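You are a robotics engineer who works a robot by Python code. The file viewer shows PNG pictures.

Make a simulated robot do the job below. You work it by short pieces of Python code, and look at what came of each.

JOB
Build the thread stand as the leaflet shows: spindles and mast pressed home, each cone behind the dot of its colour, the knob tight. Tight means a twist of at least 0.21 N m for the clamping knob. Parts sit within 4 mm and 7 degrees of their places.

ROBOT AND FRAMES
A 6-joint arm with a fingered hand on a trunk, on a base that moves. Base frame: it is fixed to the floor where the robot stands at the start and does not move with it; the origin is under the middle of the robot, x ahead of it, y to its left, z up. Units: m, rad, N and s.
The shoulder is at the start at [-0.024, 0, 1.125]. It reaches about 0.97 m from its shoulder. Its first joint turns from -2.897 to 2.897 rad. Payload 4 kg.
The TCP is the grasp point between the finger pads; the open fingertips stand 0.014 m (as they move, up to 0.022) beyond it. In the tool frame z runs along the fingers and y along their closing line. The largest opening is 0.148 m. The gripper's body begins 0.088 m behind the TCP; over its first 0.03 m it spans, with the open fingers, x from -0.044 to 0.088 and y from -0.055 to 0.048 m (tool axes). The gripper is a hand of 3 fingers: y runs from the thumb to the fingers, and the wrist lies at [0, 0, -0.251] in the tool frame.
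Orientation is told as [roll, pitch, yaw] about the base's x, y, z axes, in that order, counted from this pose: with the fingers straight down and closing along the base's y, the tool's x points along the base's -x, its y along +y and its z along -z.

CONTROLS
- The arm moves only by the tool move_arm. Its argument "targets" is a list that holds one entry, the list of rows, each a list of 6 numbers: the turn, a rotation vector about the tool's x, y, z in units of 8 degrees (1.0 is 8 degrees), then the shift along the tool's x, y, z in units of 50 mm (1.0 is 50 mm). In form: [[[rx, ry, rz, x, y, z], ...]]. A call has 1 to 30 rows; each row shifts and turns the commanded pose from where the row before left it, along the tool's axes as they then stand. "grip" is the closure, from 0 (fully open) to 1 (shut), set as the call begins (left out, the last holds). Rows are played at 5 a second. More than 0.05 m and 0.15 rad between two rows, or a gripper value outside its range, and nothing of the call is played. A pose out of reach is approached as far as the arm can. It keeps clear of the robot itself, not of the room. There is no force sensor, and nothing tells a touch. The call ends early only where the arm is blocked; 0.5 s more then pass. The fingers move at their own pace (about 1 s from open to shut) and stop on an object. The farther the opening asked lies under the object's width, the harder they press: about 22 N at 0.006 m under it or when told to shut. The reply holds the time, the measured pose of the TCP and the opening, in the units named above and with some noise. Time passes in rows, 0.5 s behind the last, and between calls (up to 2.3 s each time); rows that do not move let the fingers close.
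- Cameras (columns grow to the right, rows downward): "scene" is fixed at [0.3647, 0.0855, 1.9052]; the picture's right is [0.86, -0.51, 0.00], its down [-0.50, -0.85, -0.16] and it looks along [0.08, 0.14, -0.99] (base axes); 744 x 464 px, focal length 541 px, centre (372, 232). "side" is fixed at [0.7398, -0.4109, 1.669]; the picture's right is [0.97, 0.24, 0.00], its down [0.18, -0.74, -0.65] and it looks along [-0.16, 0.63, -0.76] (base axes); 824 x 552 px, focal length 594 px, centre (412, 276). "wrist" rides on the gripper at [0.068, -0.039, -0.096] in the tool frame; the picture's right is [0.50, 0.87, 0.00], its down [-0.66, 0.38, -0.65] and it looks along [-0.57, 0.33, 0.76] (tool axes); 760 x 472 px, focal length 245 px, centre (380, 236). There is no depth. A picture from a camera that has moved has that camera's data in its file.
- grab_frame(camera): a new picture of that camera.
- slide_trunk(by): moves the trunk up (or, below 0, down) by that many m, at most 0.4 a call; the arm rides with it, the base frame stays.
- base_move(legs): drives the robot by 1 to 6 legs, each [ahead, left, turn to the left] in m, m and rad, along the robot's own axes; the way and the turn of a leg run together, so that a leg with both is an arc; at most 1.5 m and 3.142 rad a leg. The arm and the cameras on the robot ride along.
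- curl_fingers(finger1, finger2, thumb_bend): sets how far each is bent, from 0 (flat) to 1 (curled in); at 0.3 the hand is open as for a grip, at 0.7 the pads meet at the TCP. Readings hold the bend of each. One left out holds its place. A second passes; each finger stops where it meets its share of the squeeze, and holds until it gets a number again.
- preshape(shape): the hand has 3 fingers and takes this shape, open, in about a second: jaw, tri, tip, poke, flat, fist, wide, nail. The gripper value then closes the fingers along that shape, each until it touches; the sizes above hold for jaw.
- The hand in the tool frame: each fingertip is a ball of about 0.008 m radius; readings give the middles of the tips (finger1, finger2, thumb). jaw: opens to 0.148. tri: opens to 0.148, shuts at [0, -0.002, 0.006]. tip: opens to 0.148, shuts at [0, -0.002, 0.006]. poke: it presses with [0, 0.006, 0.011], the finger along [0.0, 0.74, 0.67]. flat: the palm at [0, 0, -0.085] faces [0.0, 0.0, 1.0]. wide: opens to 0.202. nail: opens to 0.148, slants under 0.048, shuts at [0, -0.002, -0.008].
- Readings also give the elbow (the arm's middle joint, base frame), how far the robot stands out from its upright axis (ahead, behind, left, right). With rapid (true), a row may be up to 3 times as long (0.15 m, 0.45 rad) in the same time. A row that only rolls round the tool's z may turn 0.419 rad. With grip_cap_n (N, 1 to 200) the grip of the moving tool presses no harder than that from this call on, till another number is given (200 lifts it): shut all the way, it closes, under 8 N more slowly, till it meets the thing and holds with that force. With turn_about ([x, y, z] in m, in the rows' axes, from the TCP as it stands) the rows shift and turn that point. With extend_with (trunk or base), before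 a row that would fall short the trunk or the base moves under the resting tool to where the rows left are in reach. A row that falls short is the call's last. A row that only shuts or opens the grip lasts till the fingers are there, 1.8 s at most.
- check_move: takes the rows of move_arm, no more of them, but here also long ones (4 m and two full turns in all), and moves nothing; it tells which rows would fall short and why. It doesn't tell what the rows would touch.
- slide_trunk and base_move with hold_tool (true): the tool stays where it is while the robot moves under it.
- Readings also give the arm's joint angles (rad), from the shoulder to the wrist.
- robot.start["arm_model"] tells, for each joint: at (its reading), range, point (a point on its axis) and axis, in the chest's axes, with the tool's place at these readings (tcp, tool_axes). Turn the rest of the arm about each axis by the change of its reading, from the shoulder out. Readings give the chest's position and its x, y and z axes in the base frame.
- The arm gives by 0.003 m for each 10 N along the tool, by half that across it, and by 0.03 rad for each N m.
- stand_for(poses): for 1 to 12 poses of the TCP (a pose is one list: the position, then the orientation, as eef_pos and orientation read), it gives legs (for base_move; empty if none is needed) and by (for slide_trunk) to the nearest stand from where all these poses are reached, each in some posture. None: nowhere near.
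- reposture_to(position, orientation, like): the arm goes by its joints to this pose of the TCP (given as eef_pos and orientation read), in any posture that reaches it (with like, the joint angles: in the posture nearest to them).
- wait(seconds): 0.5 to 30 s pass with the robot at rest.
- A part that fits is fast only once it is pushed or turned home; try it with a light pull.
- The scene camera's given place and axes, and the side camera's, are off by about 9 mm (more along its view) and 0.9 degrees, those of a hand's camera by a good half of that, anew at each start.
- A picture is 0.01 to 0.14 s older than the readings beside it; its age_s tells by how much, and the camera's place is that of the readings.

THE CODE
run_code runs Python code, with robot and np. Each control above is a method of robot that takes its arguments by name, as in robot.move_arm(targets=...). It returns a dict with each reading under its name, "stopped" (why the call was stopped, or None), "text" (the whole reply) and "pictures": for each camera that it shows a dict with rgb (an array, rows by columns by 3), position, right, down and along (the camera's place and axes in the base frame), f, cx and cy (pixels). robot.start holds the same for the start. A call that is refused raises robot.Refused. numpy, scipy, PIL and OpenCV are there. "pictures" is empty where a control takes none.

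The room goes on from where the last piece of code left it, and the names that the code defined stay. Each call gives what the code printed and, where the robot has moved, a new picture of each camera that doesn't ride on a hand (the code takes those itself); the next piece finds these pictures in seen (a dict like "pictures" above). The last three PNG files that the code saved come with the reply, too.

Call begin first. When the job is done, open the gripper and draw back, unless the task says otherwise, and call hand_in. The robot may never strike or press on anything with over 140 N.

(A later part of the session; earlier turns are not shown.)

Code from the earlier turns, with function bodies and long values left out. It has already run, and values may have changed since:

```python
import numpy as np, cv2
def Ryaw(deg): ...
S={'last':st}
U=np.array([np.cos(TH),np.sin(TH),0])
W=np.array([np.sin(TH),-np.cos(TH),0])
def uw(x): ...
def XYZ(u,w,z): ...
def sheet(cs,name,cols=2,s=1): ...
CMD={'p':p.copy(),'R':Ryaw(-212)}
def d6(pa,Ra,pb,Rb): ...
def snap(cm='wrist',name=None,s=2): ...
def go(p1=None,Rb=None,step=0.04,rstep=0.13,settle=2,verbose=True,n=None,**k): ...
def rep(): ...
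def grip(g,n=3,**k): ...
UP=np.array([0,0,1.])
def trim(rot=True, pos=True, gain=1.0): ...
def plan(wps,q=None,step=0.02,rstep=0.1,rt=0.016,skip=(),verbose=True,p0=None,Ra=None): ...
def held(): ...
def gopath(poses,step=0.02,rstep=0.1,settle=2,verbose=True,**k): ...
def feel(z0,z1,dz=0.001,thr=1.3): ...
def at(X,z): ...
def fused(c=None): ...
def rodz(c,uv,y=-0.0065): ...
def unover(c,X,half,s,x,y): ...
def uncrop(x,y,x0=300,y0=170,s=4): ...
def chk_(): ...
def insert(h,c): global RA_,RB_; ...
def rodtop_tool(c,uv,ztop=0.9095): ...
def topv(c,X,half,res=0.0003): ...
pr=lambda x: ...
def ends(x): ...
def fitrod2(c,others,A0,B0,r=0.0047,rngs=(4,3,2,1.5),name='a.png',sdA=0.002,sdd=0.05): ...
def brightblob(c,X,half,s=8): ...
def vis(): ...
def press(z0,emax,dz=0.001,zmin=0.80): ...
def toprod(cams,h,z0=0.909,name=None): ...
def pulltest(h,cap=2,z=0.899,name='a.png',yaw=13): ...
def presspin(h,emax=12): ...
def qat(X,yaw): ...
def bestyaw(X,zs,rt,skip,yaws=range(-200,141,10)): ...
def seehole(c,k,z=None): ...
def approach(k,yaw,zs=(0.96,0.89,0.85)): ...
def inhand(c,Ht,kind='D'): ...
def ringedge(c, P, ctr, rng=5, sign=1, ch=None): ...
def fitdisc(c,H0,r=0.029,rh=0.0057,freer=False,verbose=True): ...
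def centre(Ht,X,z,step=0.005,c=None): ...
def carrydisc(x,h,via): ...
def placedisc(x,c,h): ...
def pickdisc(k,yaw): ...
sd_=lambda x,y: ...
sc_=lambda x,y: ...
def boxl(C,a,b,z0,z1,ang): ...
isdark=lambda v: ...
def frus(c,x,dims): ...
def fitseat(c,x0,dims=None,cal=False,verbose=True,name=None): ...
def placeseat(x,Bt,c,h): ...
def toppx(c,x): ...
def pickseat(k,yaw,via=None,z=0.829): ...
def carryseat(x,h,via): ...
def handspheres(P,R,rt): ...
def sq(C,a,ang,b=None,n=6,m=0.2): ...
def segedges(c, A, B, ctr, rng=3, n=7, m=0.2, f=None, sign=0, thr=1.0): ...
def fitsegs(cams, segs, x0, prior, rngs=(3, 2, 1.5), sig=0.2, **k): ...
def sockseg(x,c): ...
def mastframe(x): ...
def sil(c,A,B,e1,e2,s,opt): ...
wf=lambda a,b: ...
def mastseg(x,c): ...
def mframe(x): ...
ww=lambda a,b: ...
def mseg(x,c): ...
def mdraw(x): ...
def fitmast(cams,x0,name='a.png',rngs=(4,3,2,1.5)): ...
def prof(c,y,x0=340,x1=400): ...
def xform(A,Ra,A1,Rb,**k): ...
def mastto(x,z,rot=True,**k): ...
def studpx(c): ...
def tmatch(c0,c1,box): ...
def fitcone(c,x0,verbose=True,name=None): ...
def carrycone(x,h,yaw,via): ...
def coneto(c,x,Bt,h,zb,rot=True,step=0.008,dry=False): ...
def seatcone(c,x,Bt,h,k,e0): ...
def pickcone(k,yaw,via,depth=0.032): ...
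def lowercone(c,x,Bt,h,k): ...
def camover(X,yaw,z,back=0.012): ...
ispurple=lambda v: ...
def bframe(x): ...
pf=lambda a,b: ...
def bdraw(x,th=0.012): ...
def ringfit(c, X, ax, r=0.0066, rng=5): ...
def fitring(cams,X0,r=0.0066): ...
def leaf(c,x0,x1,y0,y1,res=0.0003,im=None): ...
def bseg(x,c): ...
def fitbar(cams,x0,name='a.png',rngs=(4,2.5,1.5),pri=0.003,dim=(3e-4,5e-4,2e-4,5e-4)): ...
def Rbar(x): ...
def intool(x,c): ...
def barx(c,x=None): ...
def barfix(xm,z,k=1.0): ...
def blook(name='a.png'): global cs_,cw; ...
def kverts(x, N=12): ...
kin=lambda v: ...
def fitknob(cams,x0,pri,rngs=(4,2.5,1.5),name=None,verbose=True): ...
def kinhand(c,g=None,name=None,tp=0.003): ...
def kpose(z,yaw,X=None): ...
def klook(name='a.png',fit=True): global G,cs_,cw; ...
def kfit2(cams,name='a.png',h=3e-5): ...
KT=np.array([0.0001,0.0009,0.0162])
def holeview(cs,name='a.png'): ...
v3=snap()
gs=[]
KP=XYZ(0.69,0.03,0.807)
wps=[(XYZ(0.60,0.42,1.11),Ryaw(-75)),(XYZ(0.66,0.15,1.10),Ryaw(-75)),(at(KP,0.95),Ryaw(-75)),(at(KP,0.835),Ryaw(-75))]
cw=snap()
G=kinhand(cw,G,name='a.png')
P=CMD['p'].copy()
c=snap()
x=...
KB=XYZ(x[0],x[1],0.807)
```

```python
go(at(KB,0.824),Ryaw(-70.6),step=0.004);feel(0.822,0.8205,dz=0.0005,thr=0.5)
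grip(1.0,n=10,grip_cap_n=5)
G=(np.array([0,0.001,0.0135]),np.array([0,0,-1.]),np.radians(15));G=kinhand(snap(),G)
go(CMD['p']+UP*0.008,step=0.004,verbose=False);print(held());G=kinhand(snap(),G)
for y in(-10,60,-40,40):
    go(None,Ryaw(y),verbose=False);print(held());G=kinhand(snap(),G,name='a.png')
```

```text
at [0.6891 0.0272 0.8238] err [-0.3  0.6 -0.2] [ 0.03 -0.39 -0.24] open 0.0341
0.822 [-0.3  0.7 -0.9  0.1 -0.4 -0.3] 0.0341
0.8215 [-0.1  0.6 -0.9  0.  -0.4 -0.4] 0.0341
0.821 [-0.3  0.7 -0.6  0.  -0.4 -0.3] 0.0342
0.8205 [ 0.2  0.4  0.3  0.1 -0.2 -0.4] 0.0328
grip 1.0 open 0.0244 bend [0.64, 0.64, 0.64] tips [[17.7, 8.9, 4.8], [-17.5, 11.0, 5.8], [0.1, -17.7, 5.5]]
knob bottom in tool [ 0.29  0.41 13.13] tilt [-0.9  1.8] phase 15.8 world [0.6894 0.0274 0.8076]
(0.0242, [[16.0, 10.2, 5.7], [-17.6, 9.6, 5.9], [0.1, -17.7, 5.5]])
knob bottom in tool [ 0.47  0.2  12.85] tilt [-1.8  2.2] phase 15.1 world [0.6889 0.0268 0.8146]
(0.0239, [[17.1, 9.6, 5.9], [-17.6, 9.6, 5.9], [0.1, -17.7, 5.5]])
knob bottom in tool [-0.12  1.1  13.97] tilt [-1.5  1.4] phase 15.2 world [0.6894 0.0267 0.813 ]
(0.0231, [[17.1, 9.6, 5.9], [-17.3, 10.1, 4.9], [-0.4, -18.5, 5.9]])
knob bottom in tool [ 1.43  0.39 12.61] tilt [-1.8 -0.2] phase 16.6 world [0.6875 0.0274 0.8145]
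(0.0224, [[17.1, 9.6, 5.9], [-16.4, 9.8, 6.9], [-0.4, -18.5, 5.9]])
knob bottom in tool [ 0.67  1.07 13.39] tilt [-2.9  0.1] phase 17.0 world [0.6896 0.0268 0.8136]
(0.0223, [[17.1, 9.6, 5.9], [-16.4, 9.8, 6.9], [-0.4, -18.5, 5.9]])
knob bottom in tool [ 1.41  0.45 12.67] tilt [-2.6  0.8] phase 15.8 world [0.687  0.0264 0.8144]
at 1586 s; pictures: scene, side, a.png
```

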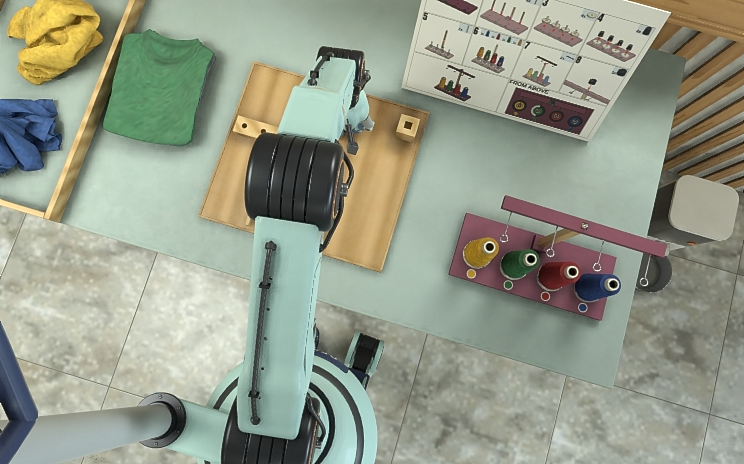

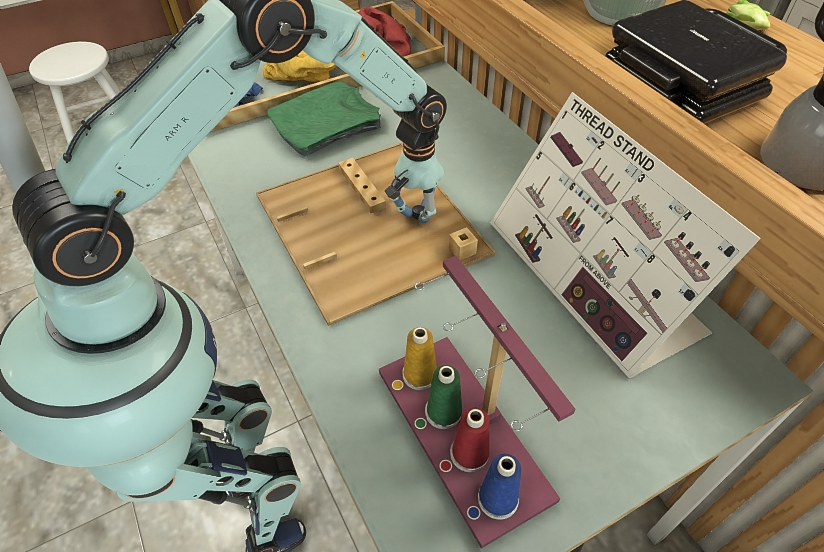

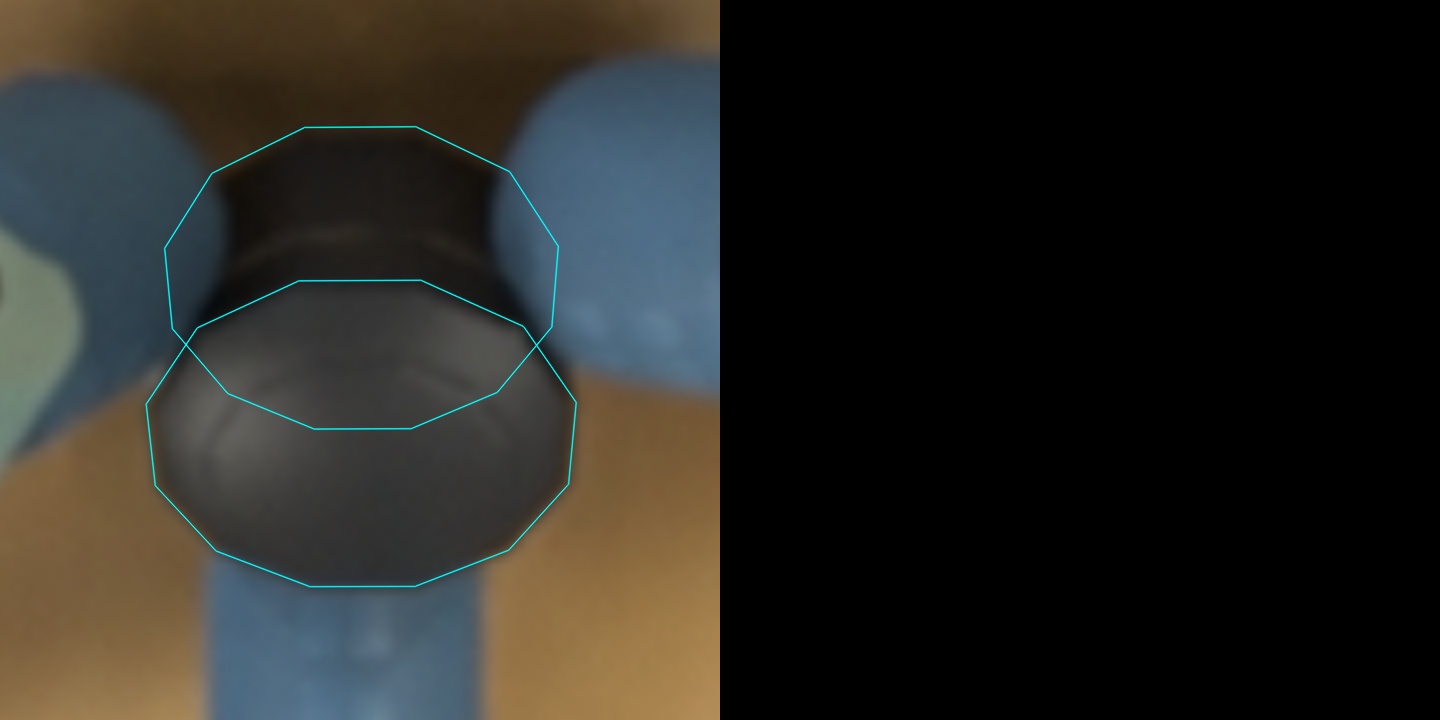

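```python
KT=np.array([0.0007,0.0007,0.0135])
wps=[(at(KP,0.95),Ryaw(10)),(XYZ(0.64,0.15,1.12),Ryaw(-45)),kpose(1.10,-45)]
plan(wps,rt=0.022)
for w_ in wps: go(*w_,step=0.015,verbose=False)
trim(gain=0.9);go(*kpose(1.086,-45),step=0.005);trim(gain=0.5)
cw=snap();cs_=snap('side');print(held());g1=kfit2([cw,cs_]);kinhand(cw,G);cB=cw
go(*kpose(1.086,68));cw=snap();print(held());g2=kinhand(cw,G)
holeview([cB,cw],'b.png')
```

```text
[0.69 0.03 0.95] q [-0.13  0.58  1.52 -0.02  0.91 -0.86] ikerr 0.0 dq 0.07 [(('f0', 'table'), 33), (('f2', 'table'), 33), (('f1', 'table'), 33)]
[0.64 0.15 1.12] q [ 0.1   0.27  1.53  0.01  1.22 -0.14] ikerr 0.0 dq 0.07 [(('f2', 'mblk0'), 130), (('f2', 'mblk3'), 133), (('f1', 'mblk0'), 135)]
[0.556 0.48  1.114] q [ 0.76  0.46  1.28  0.09  1.3  -0.82] ikerr 0.0 dq 0.04 [(('f1', 'mast'), 34), (('f2', 'mast'), 35), (('f0', 'mast'), 35)]
at [0.5569 0.4791 1.0992] err [ 0.5 -0.5 -0.3] [ 0.03 -0.21 -0.23] open 0.023
(0.023, [[16.8, 9.8, 5.7], [-17.0, 9.7, 6.3], [-0.4, -18.5, 5.9]])
knob [0.5582 0.4794 1.0862] h,r [15.62 13.8 ] phase -28.1 tilt [ 0.6 -0.1] [47, 28] rms 1.09
in tool [ 0.13  1.24 13.1 ] [0.1 0.4]
knob bottom in tool [ 0.44  0.97 12.83] tilt [-1.   1.6] phase 17.2 world [0.5579 0.4791 1.0864]
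at [0.5576 0.48   1.1   ] err [-0.4  0.8  0.5] [0.04 0.17 0.03] open 0.023
(0.023, [[17.0, 11.1, 6.4], [-17.0, 9.7, 6.3], [-0.4, -18.5, 5.9]])
knob bottom in tool [ 0.87  1.22 12.76] tilt [-2.2  1.1] phase 17.4 world [0.5563 0.4791 1.0876]
[ 0.57  0.05 19.77]
[-0.38  0.7  20.84]
at 1602 s; pictures: scene, side, a.png, b.png
```

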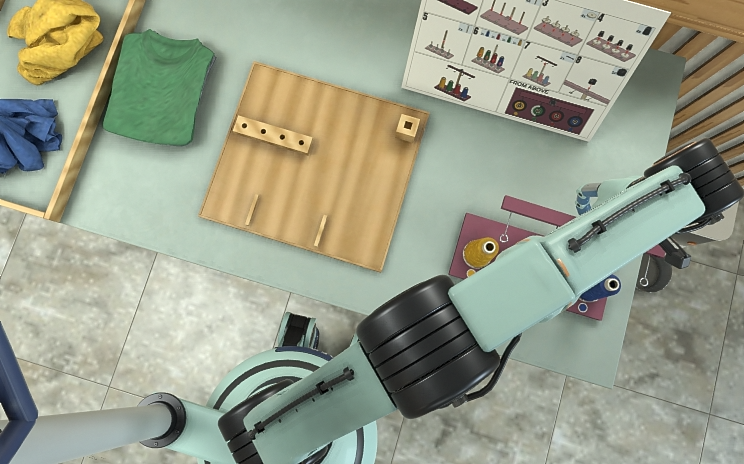

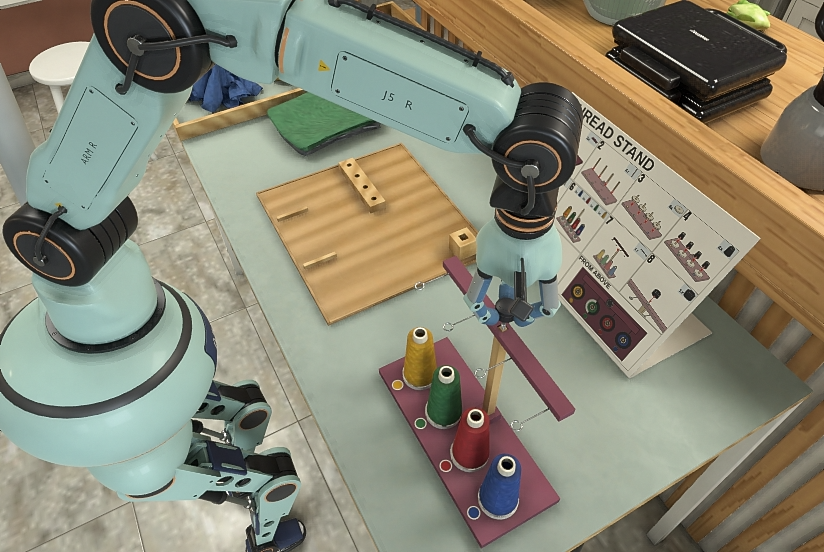

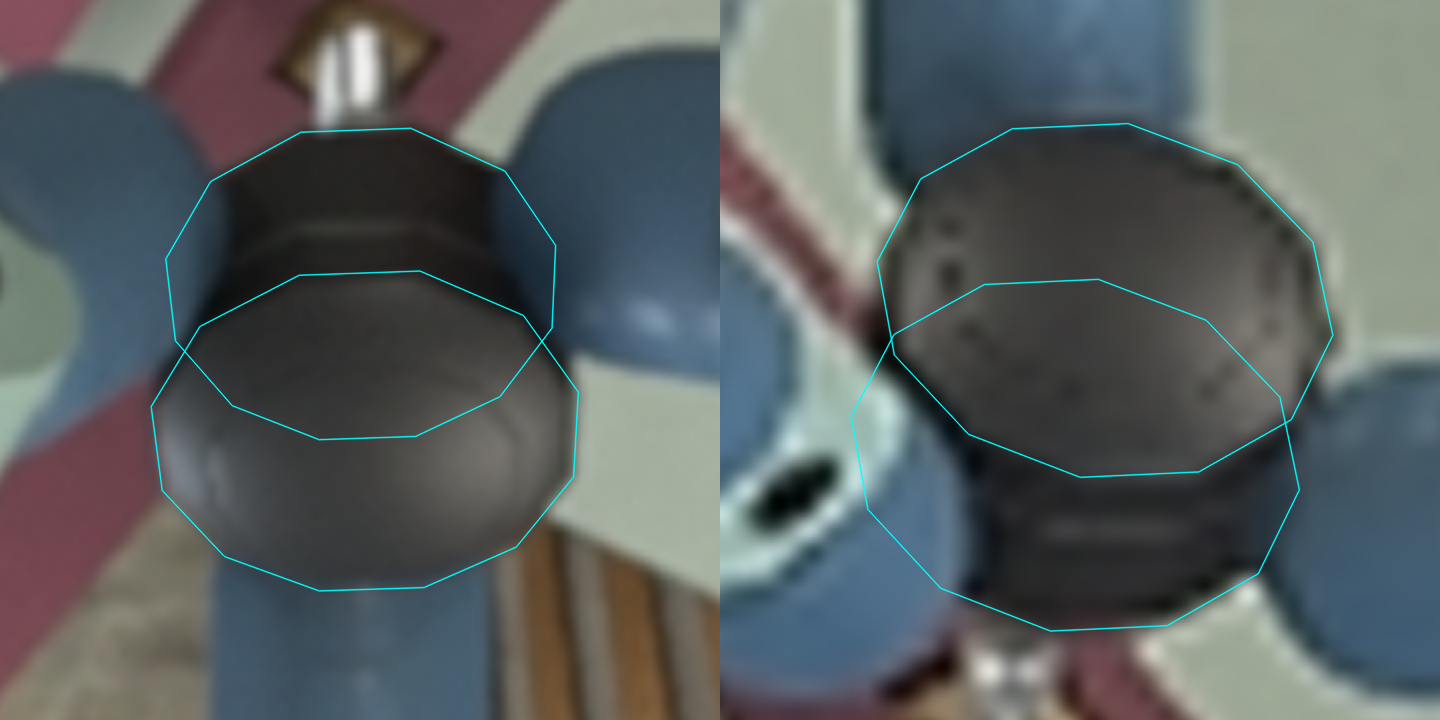

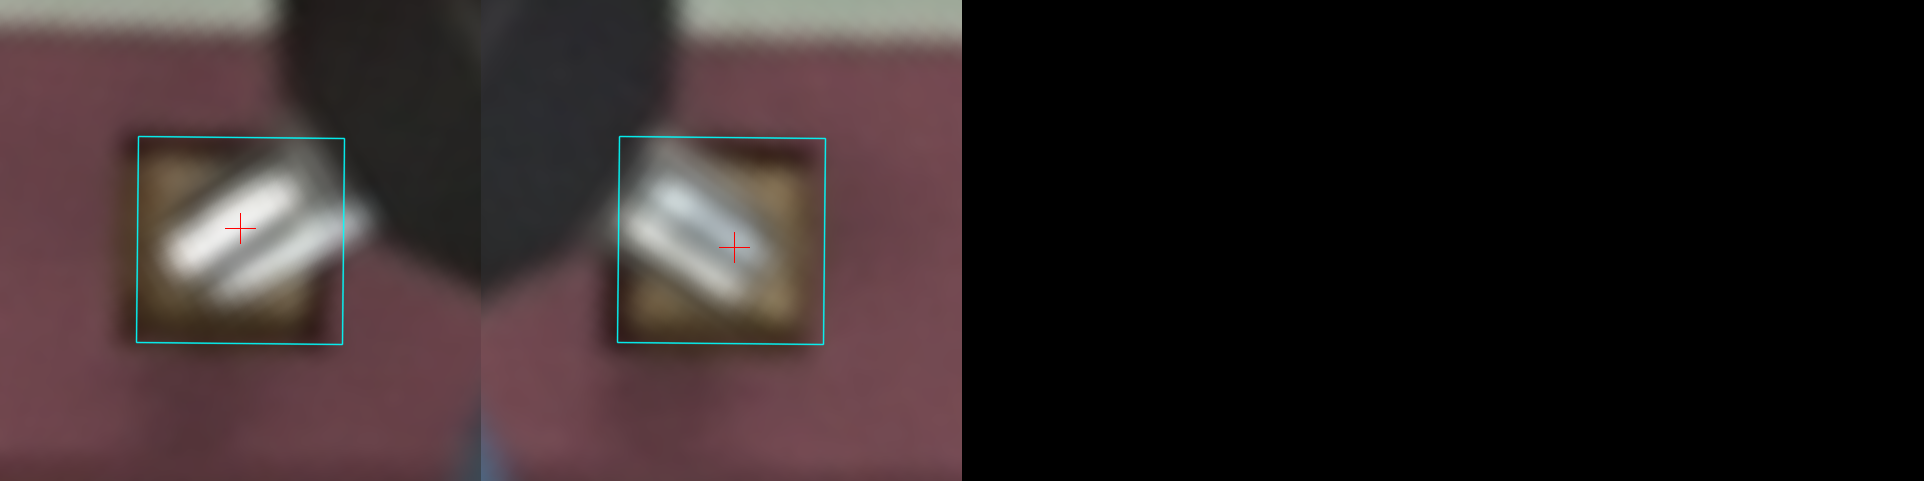

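```python
KT=np.array([0.0005,0.0014,0.0131]);G=(KT,np.array([-0.01,0.0,-1.]),np.radians(17.3))
STUD=XYZ(0.5568,0.4786,1.0675)
# declare CMD so that the knob stands (-0.1,+0.25) mm off the stud
p,R=cw['tool'];CMD['p']=at(STUD+U*-0.0001+W*0.00025,0)-at(CMD['R']@KT,0)+UP*(p[2]-0.0002)
go(*kpose(1.073,68),step=0.004);ca=snap();print(held())
for z in np.arange(1.072,1.0615,-0.001):
    go(*kpose(z,68),step=0.004,verbose=False);c=snap();e=d6(*c['tool'],CMD['p'],CMD['R']);sl=tmatch(ca,c,(356,215,410,246));br=tmatch(ca,c,(410,45,450,85))
    print(round(z,4),np.round(e,1),np.round(sl,2),np.round(br,2),held())
    if e[2]>1.8 or np.abs(sl).max()>1.2: break
klook()
```

```text
at [0.5576 0.4795 1.0854] err [-0.3 -0.1 -0.7] [ 0.04  0.12 -0.02] open 0.023
(0.023, [[16.8, 10.1, 6.4], [-17.0, 9.7, 6.3], [-0.4, -18.5, 5.9]])
1.072 [-0.6  0.5 -0.1  0.1  0.1 -0. ] [ 0.01 -0.01] [0.31 0.39] (0.023, [[16.8, 10.1, 6.4], [-17.0, 9.7, 6.3], [-0.4, -18.5, 5.9]])
1.071 [ 0.3 -0.3 -0.3  0.   0.1  0. ] [0. 0.] [ 1.01 -0.47] (0.023, [[16.8, 10.1, 6.4], [-17.0, 9.7, 6.3], [-0.4, -18.5, 5.9]])
1.07 [ 0.4 -0.2 -0.2  0.   0.1  0. ] [0.01 0.  ] [ 1.02 -0.16] (0.023, [[16.8, 10.1, 6.4], [-17.0, 9.7, 6.3], [-0.4, -18.5, 5.9]])
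1.069 [ 0.4 -0.3  0.2  0.   0.1  0. ] [-0.01  0.04] [1.41 0.22] (0.023, [[16.8, 10.1, 6.4], [-17.0, 9.7, 6.3], [-0.4, -18.5, 5.9]])
1.068 [ 0.7  0.2 -0.6  0.1  0.1 -0. ] [0.13 0.59] [1.69 0.03] (0.0222, [[16.1, 10.7, 4.7], [-18.8, 9.4, 5.8], [-0.4, -18.5, 5.9]])
1.067 [0.3 0.5 0.5 0.1 0.1 0. ] [-0.02  0.41] [1.95 0.33] (0.0222, [[17.3, 11.3, 6.1], [-18.8, 9.4, 5.8], [-0.4, -18.5, 5.9]])
1.066 [ 0.4  0.3 -0.7  0.1  0.1  0. ] [-0.02  0.41] [1.91 0.57] (0.0222, [[17.3, 11.3, 6.1], [-18.8, 9.4, 5.8], [-0.4, -18.5, 5.9]])
1.065 [ 0.4 -0.  -0.6  0.1  0.1  0. ] [0.02 0.28] [2.14 0.81] (0.0221, [[16.9, 9.1, 5.7], [-16.4, 10.1, 6.3], [-0.4, -18.5, 5.9]])
1.064 [ 0.1 -0.7 -0.3  0.1  0.1 -0. ] [ 0.64 -0.51] [1.87 0.17] (0.0227, [[18.0, 10.1, 6.0], [-17.7, 11.0, 5.8], [-0.4, -18.5, 5.9]])
1.063 [-0.  -0.1 -0.2  0.   0.2 -0. ] [0.1  0.02] [1.94 0.77] (0.0233, [[17.0, 10.7, 6.4], [-17.4, 10.3, 6.3], [-0.4, -18.5, 5.9]])
1.062 [ 0.4 -0.1 -0.6  0.   0.1  0. ] [ 0.17 -0.34] [2.42 1.29] (0.0234, [[17.0, 10.7, 6.4], [-17.6, 10.0, 4.8], [-0.4, -18.5, 5.9]])
knob bottom - stud [ 0.5 -0.1 -6.1] err [ 0.42 -0.07 -0.62  0.05  0.14  0.02] (0.0234, [[17.0, 10.7, 6.4], [-17.6, 10.0, 4.8], [-0.4, -18.5, 5.9]])
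knob bottom in tool [ 0.55  1.34 13.08] tilt [-0.4 -0.2] phase 18.8 world [0.5572 0.4786 1.0614]
at 1611 s; pictures: scene, side, a.png
```

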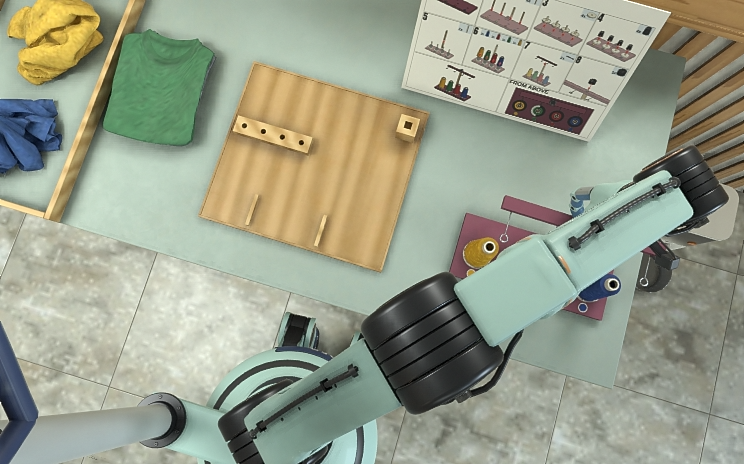

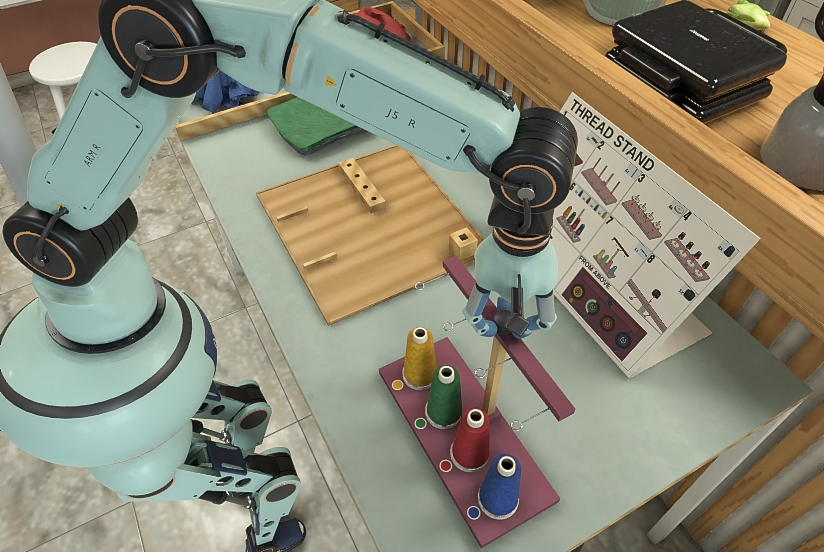

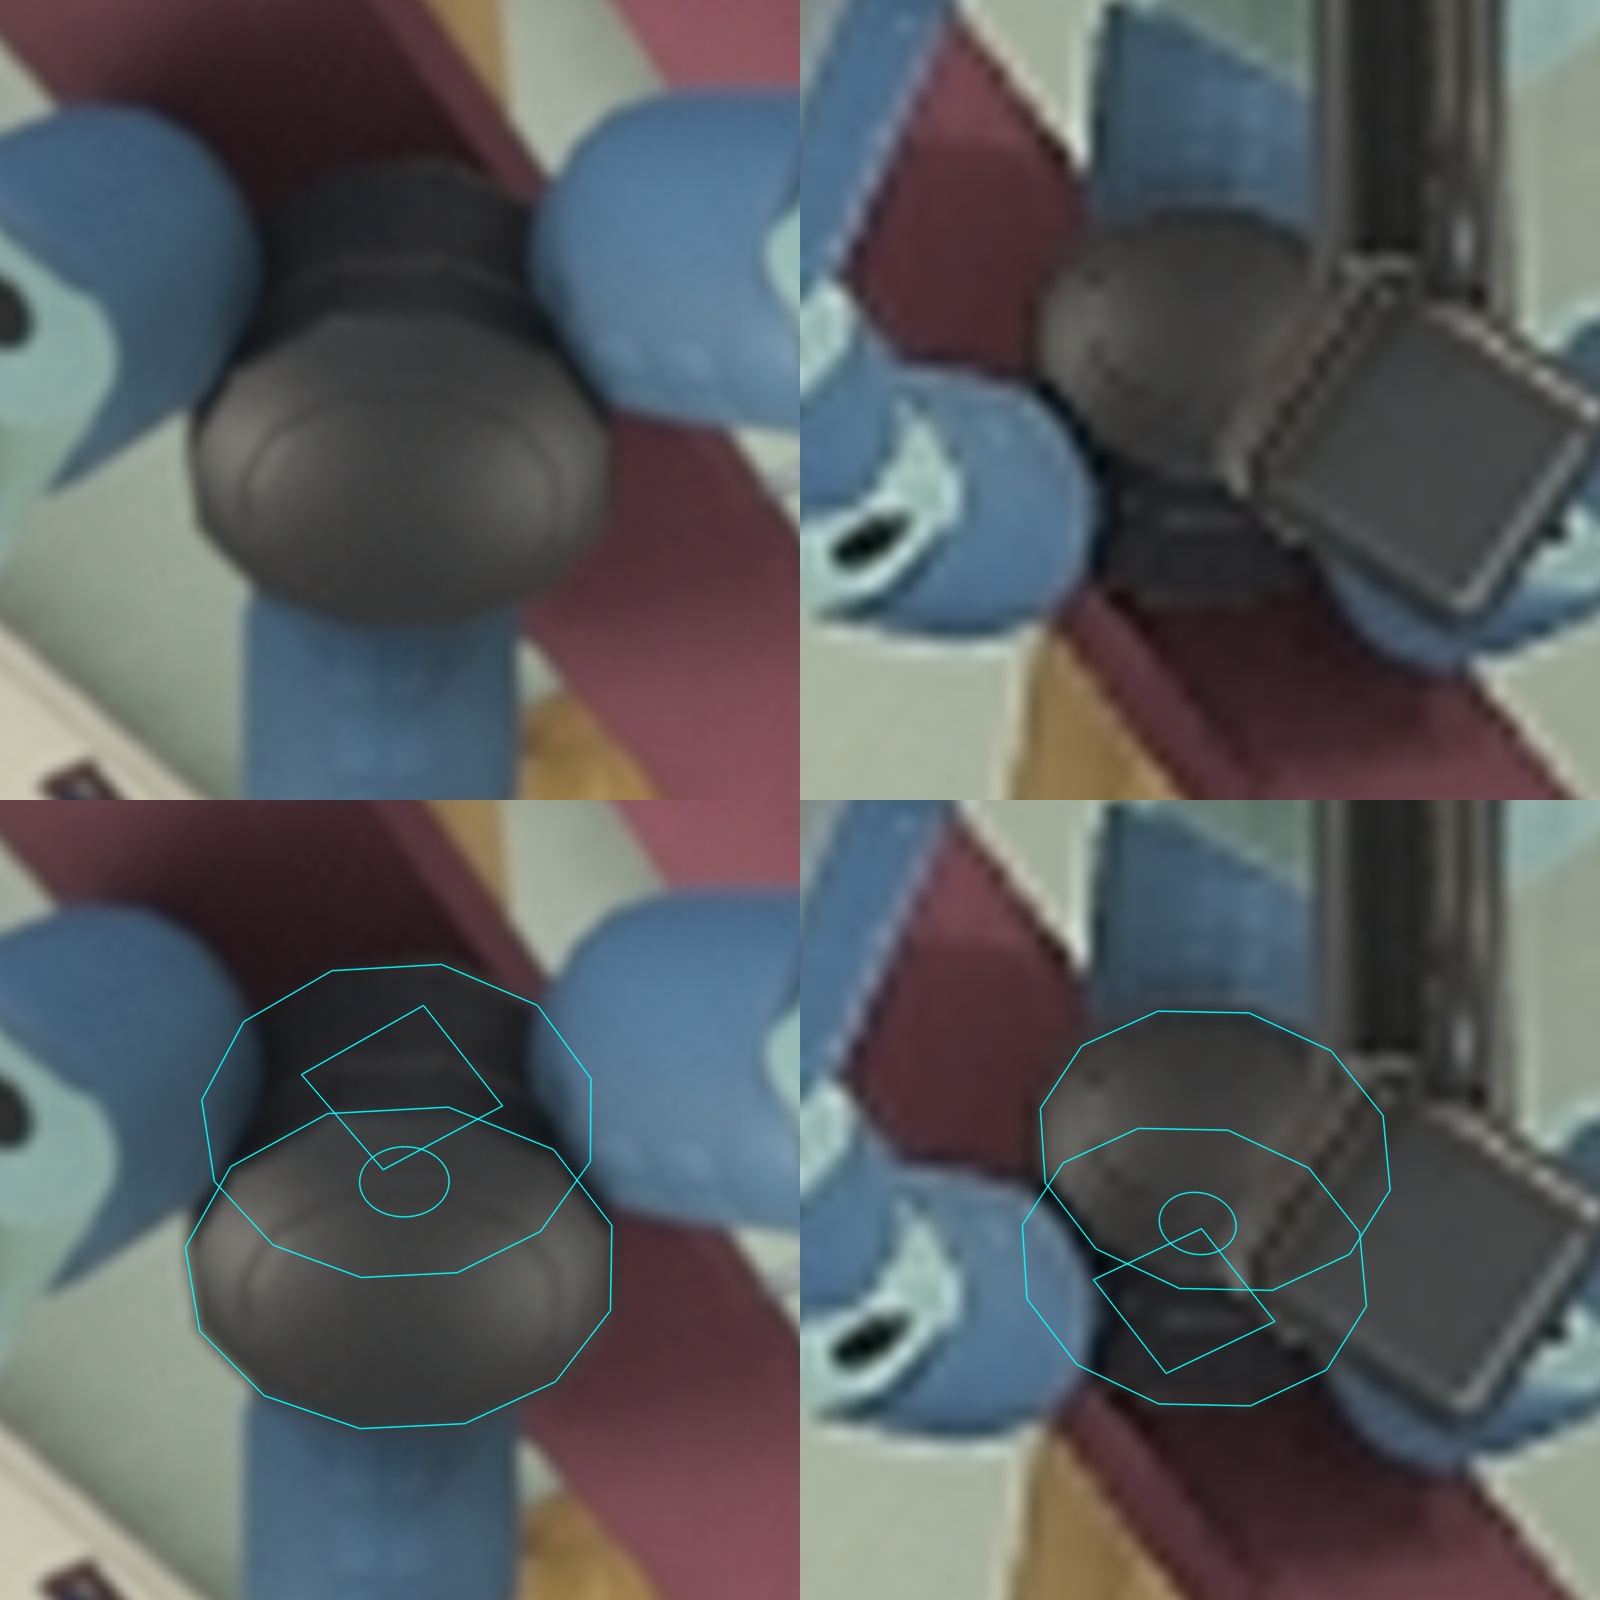

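```python
ca=cw
for z in np.arange(1.0615,1.0584,-0.0005):
    go(*kpose(z,68),step=0.004,verbose=False);c=snap();e=d6(*c['tool'],CMD['p'],CMD['R']);sl=tmatch(ca,c,(356,215,410,246));br=tmatch(ca,c,(410,45,450,85))
    print(round(z,4),np.round(e,1),np.round(sl,2),np.round(br,2),held())
    if e[2]>1.2 or np.abs(sl).max()>1.2: break
klook()
```

```text
1.0615 [ 0.2  0.1 -0.1  0.   0.1 -0. ] [-0.02  0.14] [0.15 0.14] (0.0234, [[17.0, 10.7, 6.4], [-17.6, 10.0, 4.8], [-0.4, -18.5, 5.9]])
1.061 [ 0.2  0.1  0.3  0.   0.1 -0. ] [-0.    0.13] [0.14 0.14] (0.0234, [[17.0, 10.7, 6.4], [-17.6, 10.0, 4.8], [-0.4, -18.5, 5.9]])
1.0605 [ 0.3  0.3  0.7  0.   0.2 -0. ] [0.01 0.42] [0.24 0.3 ] (0.0234, [[17.0, 10.7, 6.4], [-17.6, 10.0, 4.8], [-0.4, -18.5, 5.9]])
1.06 [ 0.2  0.3  1.2 -0.   0.2 -0. ] [0.06 0.64] [0.19 0.41] (0.0231, [[17.0, 10.7, 6.4], [-17.6, 10.0, 4.8], [-0.4, -18.5, 5.9]])
1.0595 [ 0.2  0.3  1.7  0.   0.2 -0. ] [0.06 0.63] [0.19 0.4 ] (0.0231, [[17.0, 10.7, 6.4], [-17.6, 10.0, 4.8], [-0.4, -18.5, 5.9]])
knob bottom - stud [ 0.3  0.3 -6.3] err [ 0.24  0.26  1.68  0.    0.19 -0.  ] (0.0231, [[17.0, 10.7, 6.4], [-17.6, 10.0, 4.8], [-0.4, -18.5, 5.9]])
knob bottom in tool [ 0.99  1.57 11.95] tilt [-1.2 -1.5] phase 19.1 world [0.5566 0.4789 1.0623]
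at 1615 s; pictures: scene, side, a.png
```

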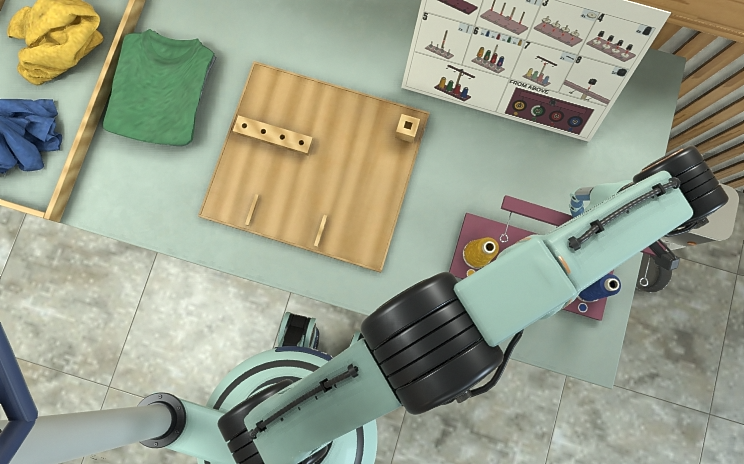

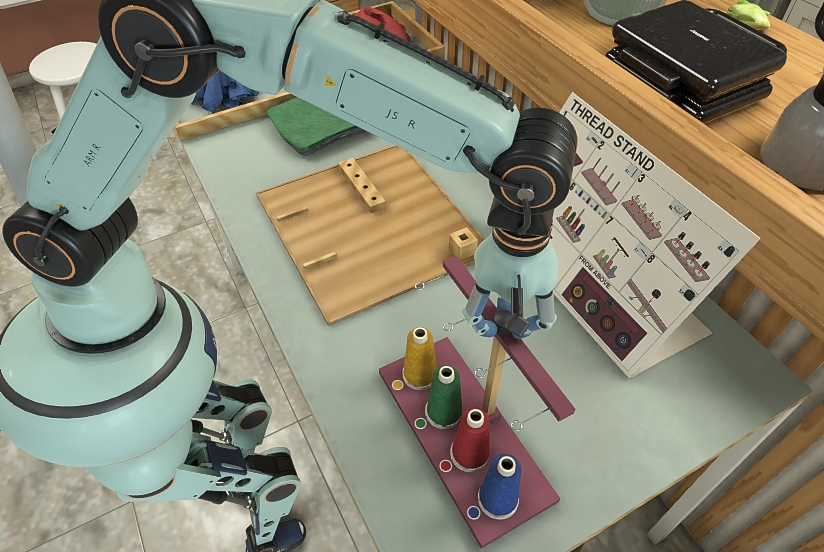

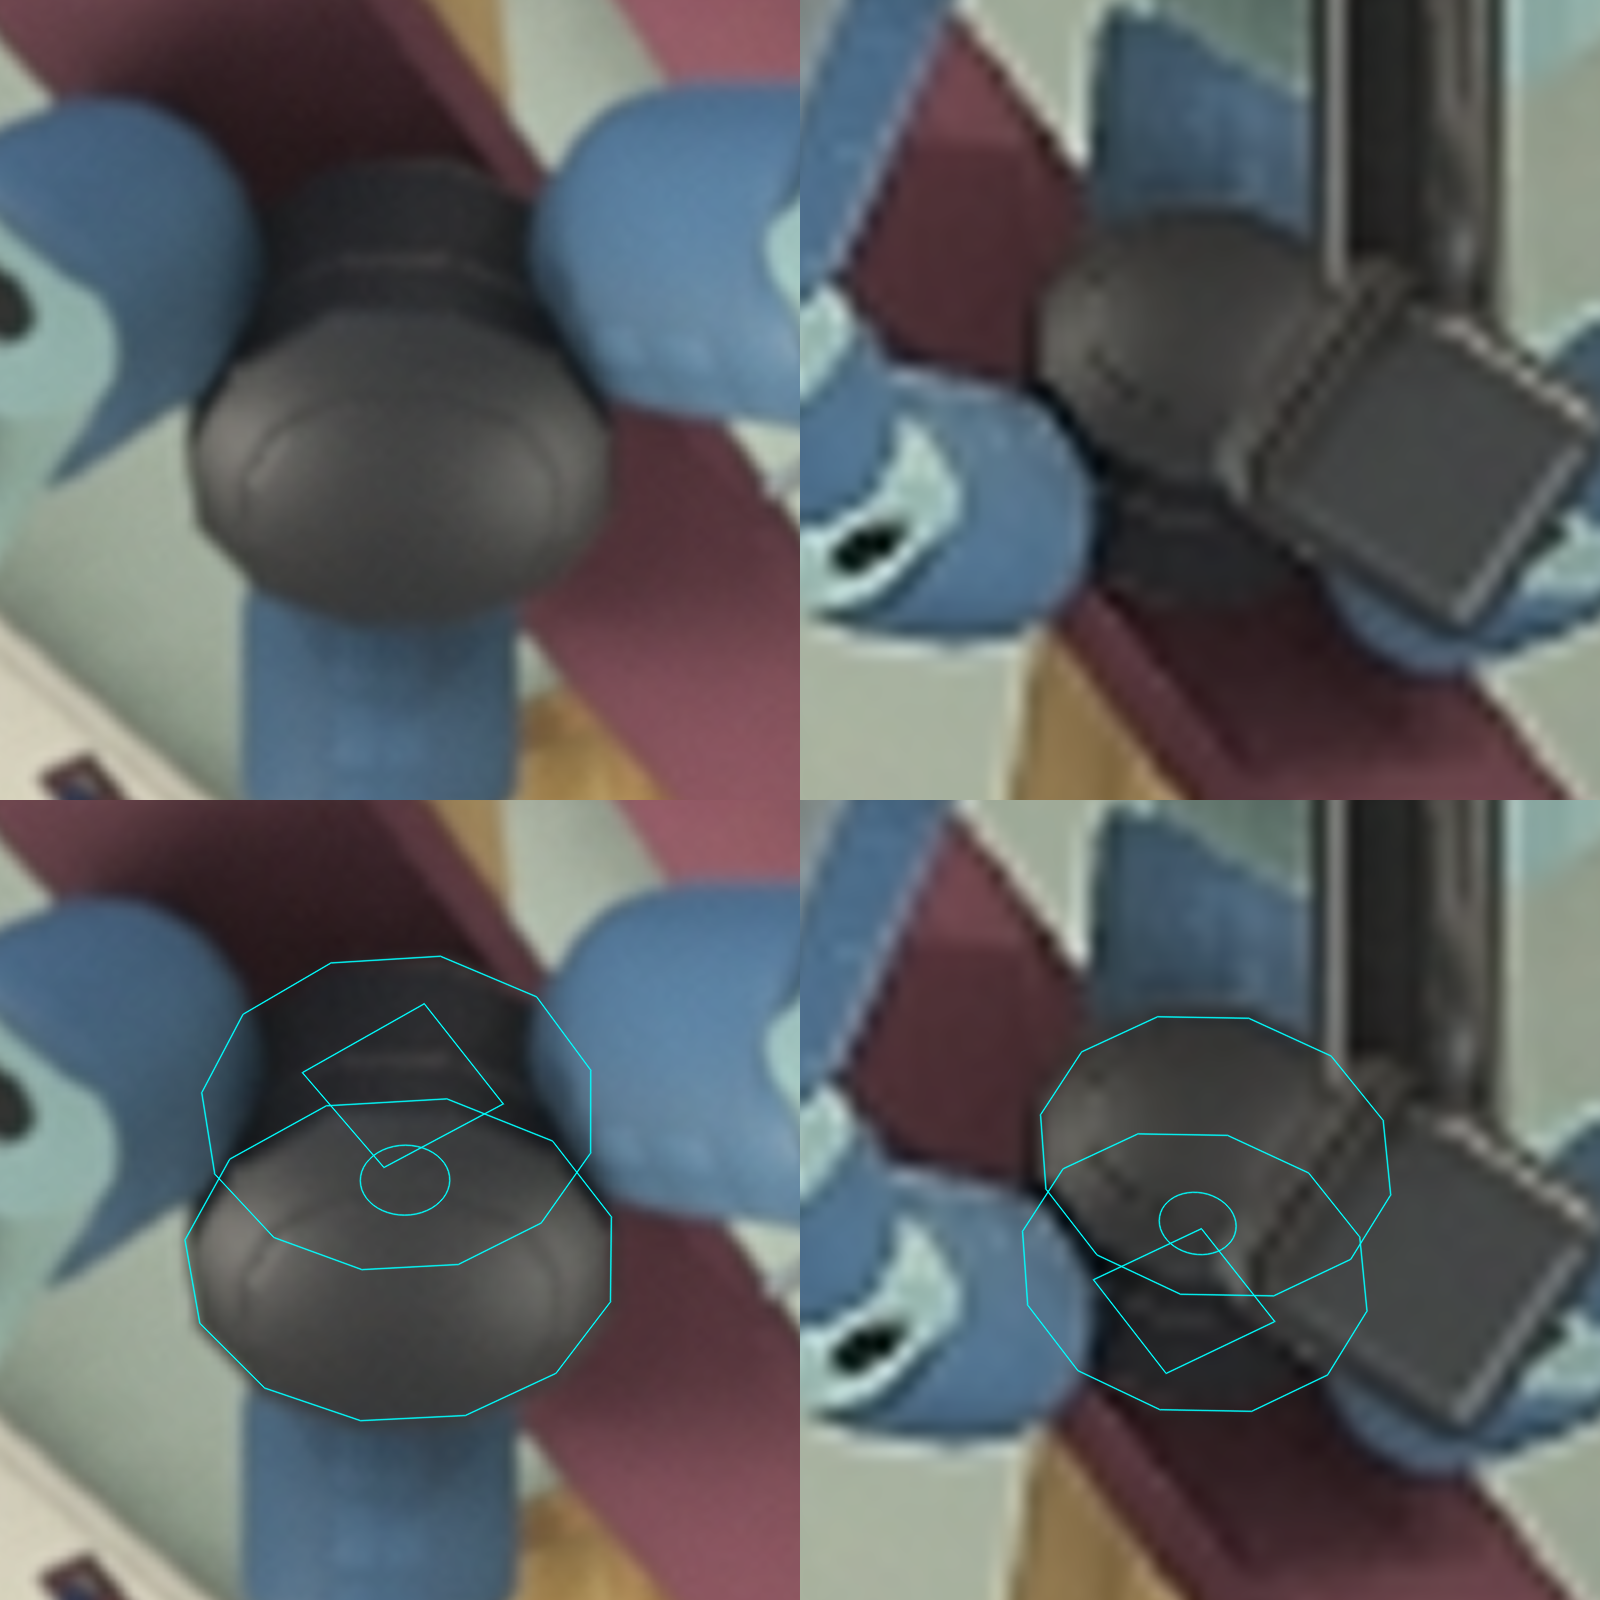

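```python
sref=cs_;ca=cw
def yawof(R): return np.degrees(np.arctan2(-R[1,0],-R[0,0]))
def stat(tag=''):
    c=snap();s_=snap('side');e=d6(*c['tool'],CMD['p'],CMD['R']);p,R=c['tool']
    b=np.r_[tmatch(sref,s_,(388,375,408,395)),tmatch(sref,s_,(464,502,484,522)),tmatch(sref,s_,(552,400,582,425))]
    print(tag,'z',round(p[2],4),'err',np.round(e[:3],1),np.round(e[3:],2),'j6',S['last']['joint angles'][6],'open',S['last']['opening'],'base/bar px',np.round(b,1))
    return c,e,b
YAW=68;ZK=1.0602
go(*kpose(ZK,YAW),verbose=False);stat(YAW)
KC=[]
for y in (58,43,23,-2,-32):
    go(*kpose(ZK,y),rstep=0.06,verbose=False);YAW=y;c,e,b=stat(y);KC.append(c)
    if abs(e[5])>0.5 or np.abs(b[:4]).max()>1.5: break
sheet([np.array(cv2.resize(c['rgb'][170:260,338:428],None,fx=7,fy=7,interpolation=cv2.INTER_CUBIC)) for c in[ca]+KC],'a.png',cols=3)
```

```text
68 z 1.0743 err [0.2 0.3 1. ] [ 0.    0.19 -0.  ] j6 -2.794 open 0.0231 base/bar px [ 0. -0.  0. -0.  0.  0.]
58 z 1.0743 err [-0.1  0.1  1. ] [-0.1   0.13  0.22] j6 -2.623 open 0.0231 base/bar px [-0. -0.  0. -0. -0.  0.]
43 z 1.0738 err [-0.1 -0.3  0.5] [-0.2  -0.09  0.31] j6 -2.36 open 0.023 base/bar px [ 0. -0.  0. -0. -0.  0.]
23 z 1.074 err [ 0.  -0.5  0.7] [-0.28  0.24  0.27] j6 -2.012 open 0.023 base/bar px [ 0. -0.  0. -0.  0. -0.]
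-2 z 1.0727 err [-0.6 -0.9 -0.6] [-0.3   0.35  0.45] j6 -1.581 open 0.0231 base/bar px [ 0. -0.  0. -0. -0.  0.]
-32 z 1.074 err [-0.5 -0.7  0.7] [-0.07 -0.16  0.23] j6 -1.051 open 0.0231 base/bar px [ 0. -0.  0. -0.  0.  0.]
at 1624 s; pictures: scene, side, a.png
```

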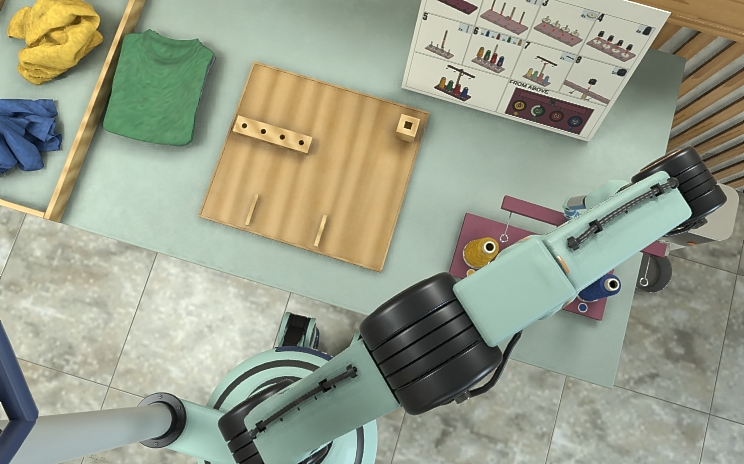

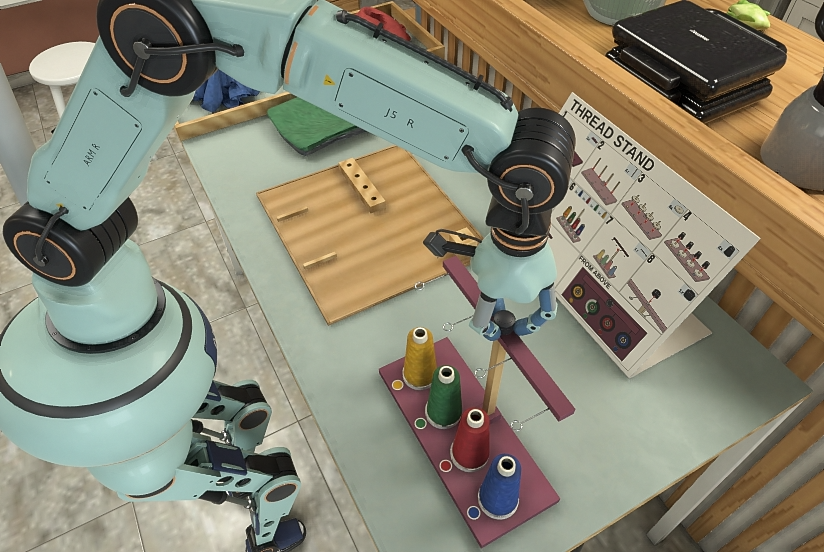

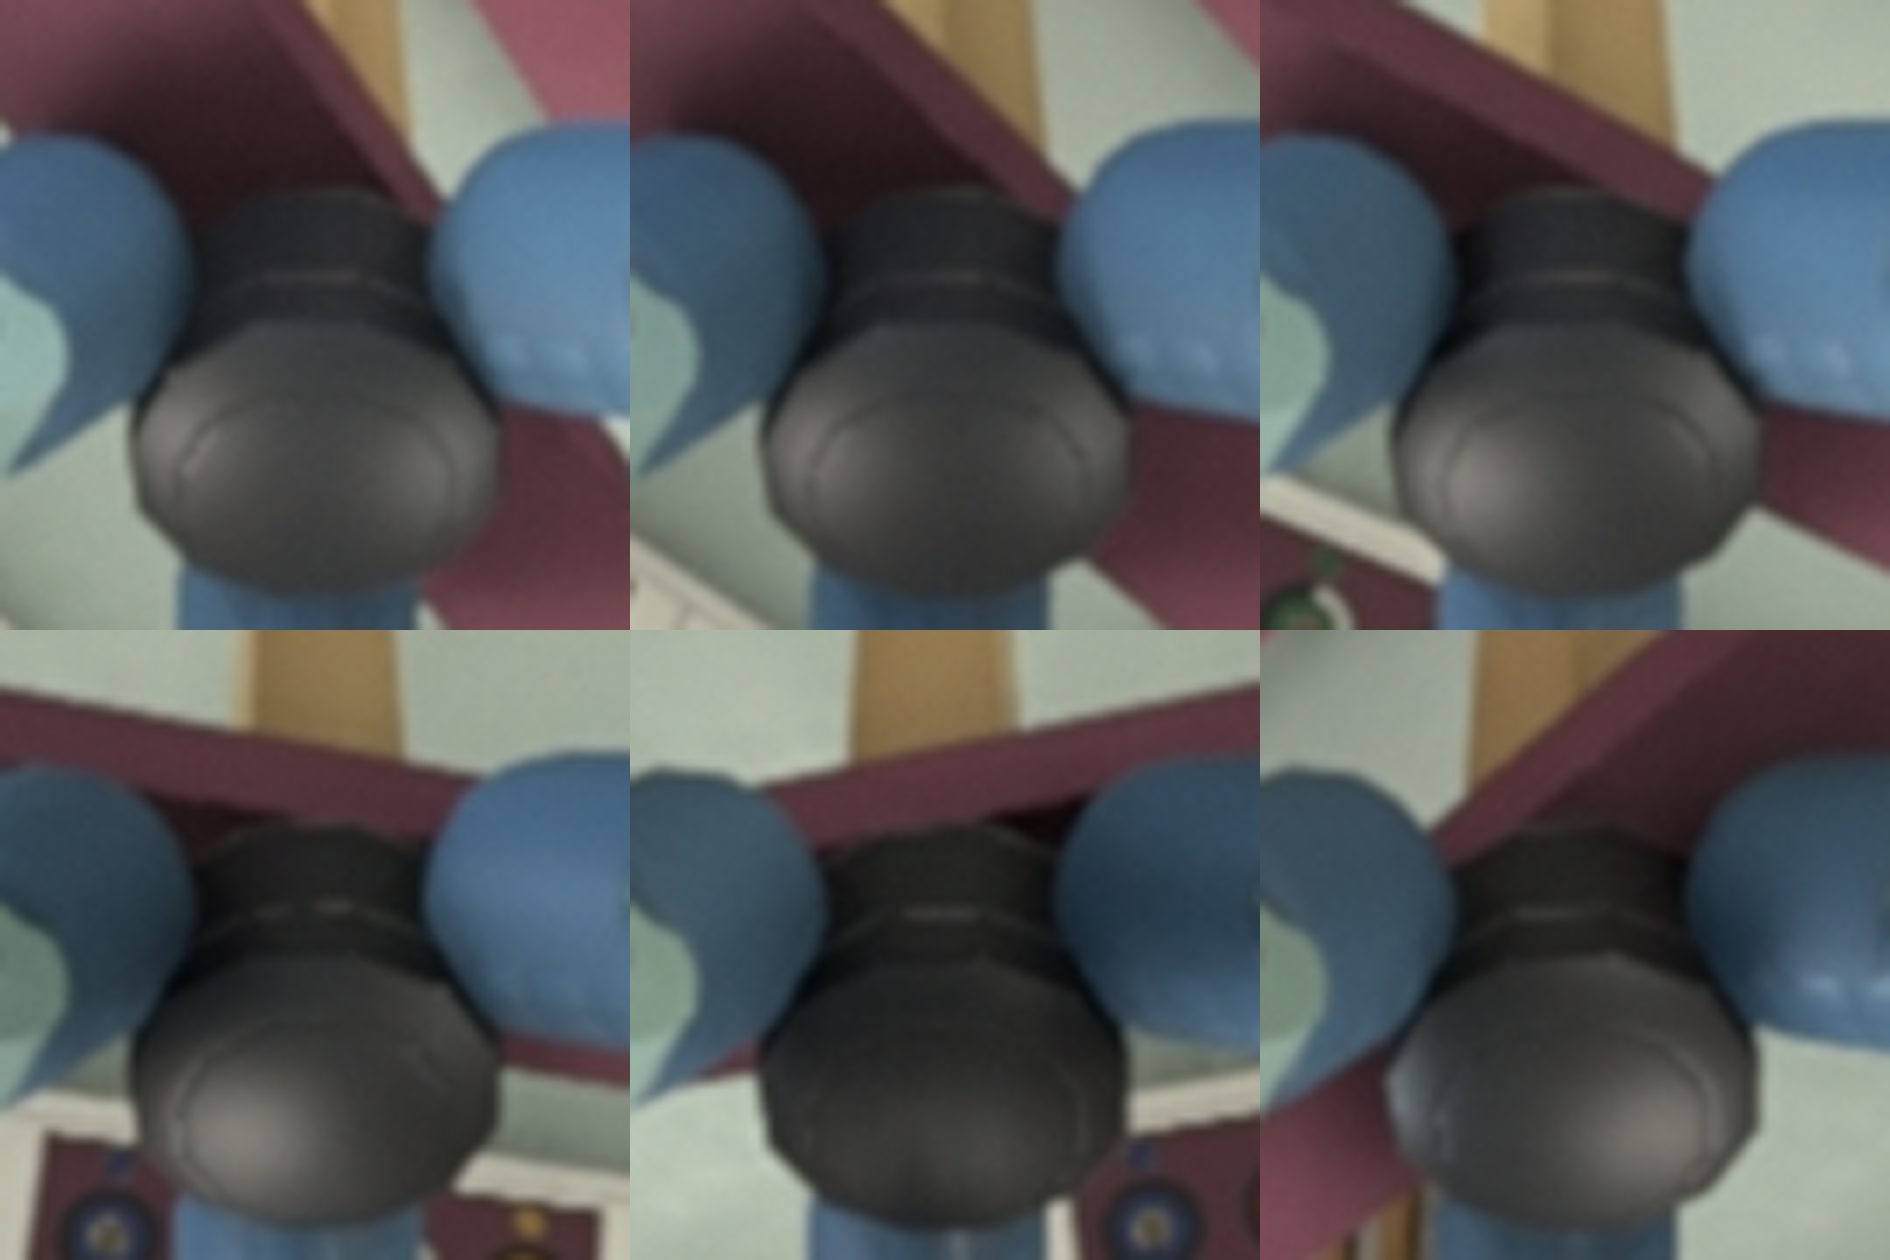

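```python
KC=[]
for y in (-62,-92,-122,-152,-182,-212,-242):
    ZK-=0.0001
    go(*kpose(ZK,y),rstep=0.07,verbose=False);YAW=y;c,e,b=stat(y);KC.append(c)
    if abs(e[5])>0.7 or np.abs(b[:4]).max()>1.5: break
kc=lambda c:np.array(cv2.resize(c['rgb'][170:260,338:428],None,fx=5,fy=5,interpolation=cv2.INTER_CUBIC))
sheet([kc(c) for c in KC],'a.png',cols=4)
```

```text
-62 z 1.0736 err [ 0.3 -0.7  0.4] [-0.21  0.06  0.41] j6 -0.529 open 0.023 base/bar px [ 0.  -0.   0.  -0.   0.1 -0.1]
-92 z 1.0734 err [-0.1 -0.8  0.3] [-0.32  0.11  0.24] j6 -0.002 open 0.0229 base/bar px [ 0.  -0.   0.  -0.  -0.   0.1]
-122 z 1.0732 err [ 0.8 -0.9  0.2] [-0.3   0.07 -0.  ] j6 0.529 open 0.0229 base/bar px [ 0.  -0.   0.  -0.   0.1  0. ]
-152 z 1.0731 err [ 0.9 -0.1  0.2] [-0.19  0.07  0.24] j6 1.047 open 0.0228 base/bar px [ 0.  -0.   0.  -0.  -0.1  0.2]
-182 z 1.0724 err [ 0.8 -0.5 -0.4] [-0.3  -0.05  0.1 ] j6 1.578 open 0.0228 base/bar px [-0.  -0.   0.  -0.  -0.1  0.1]
-212 z 1.0734 err [ 0.9 -0.1  0.7] [-0.05  0.17  0.37] j6 2.091 open 0.0228 base/bar px [-0. -0.  0. -0. -0.  0.]
-242 z 1.0729 err [-0.2 -0.1  0.3] [-0.12  0.29 -0.02] j6 2.618 open 0.0232 base/bar px [ 0. -0.  0. -0.  0. -0.]
at 1639 s; pictures: scene, side, a.png
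```

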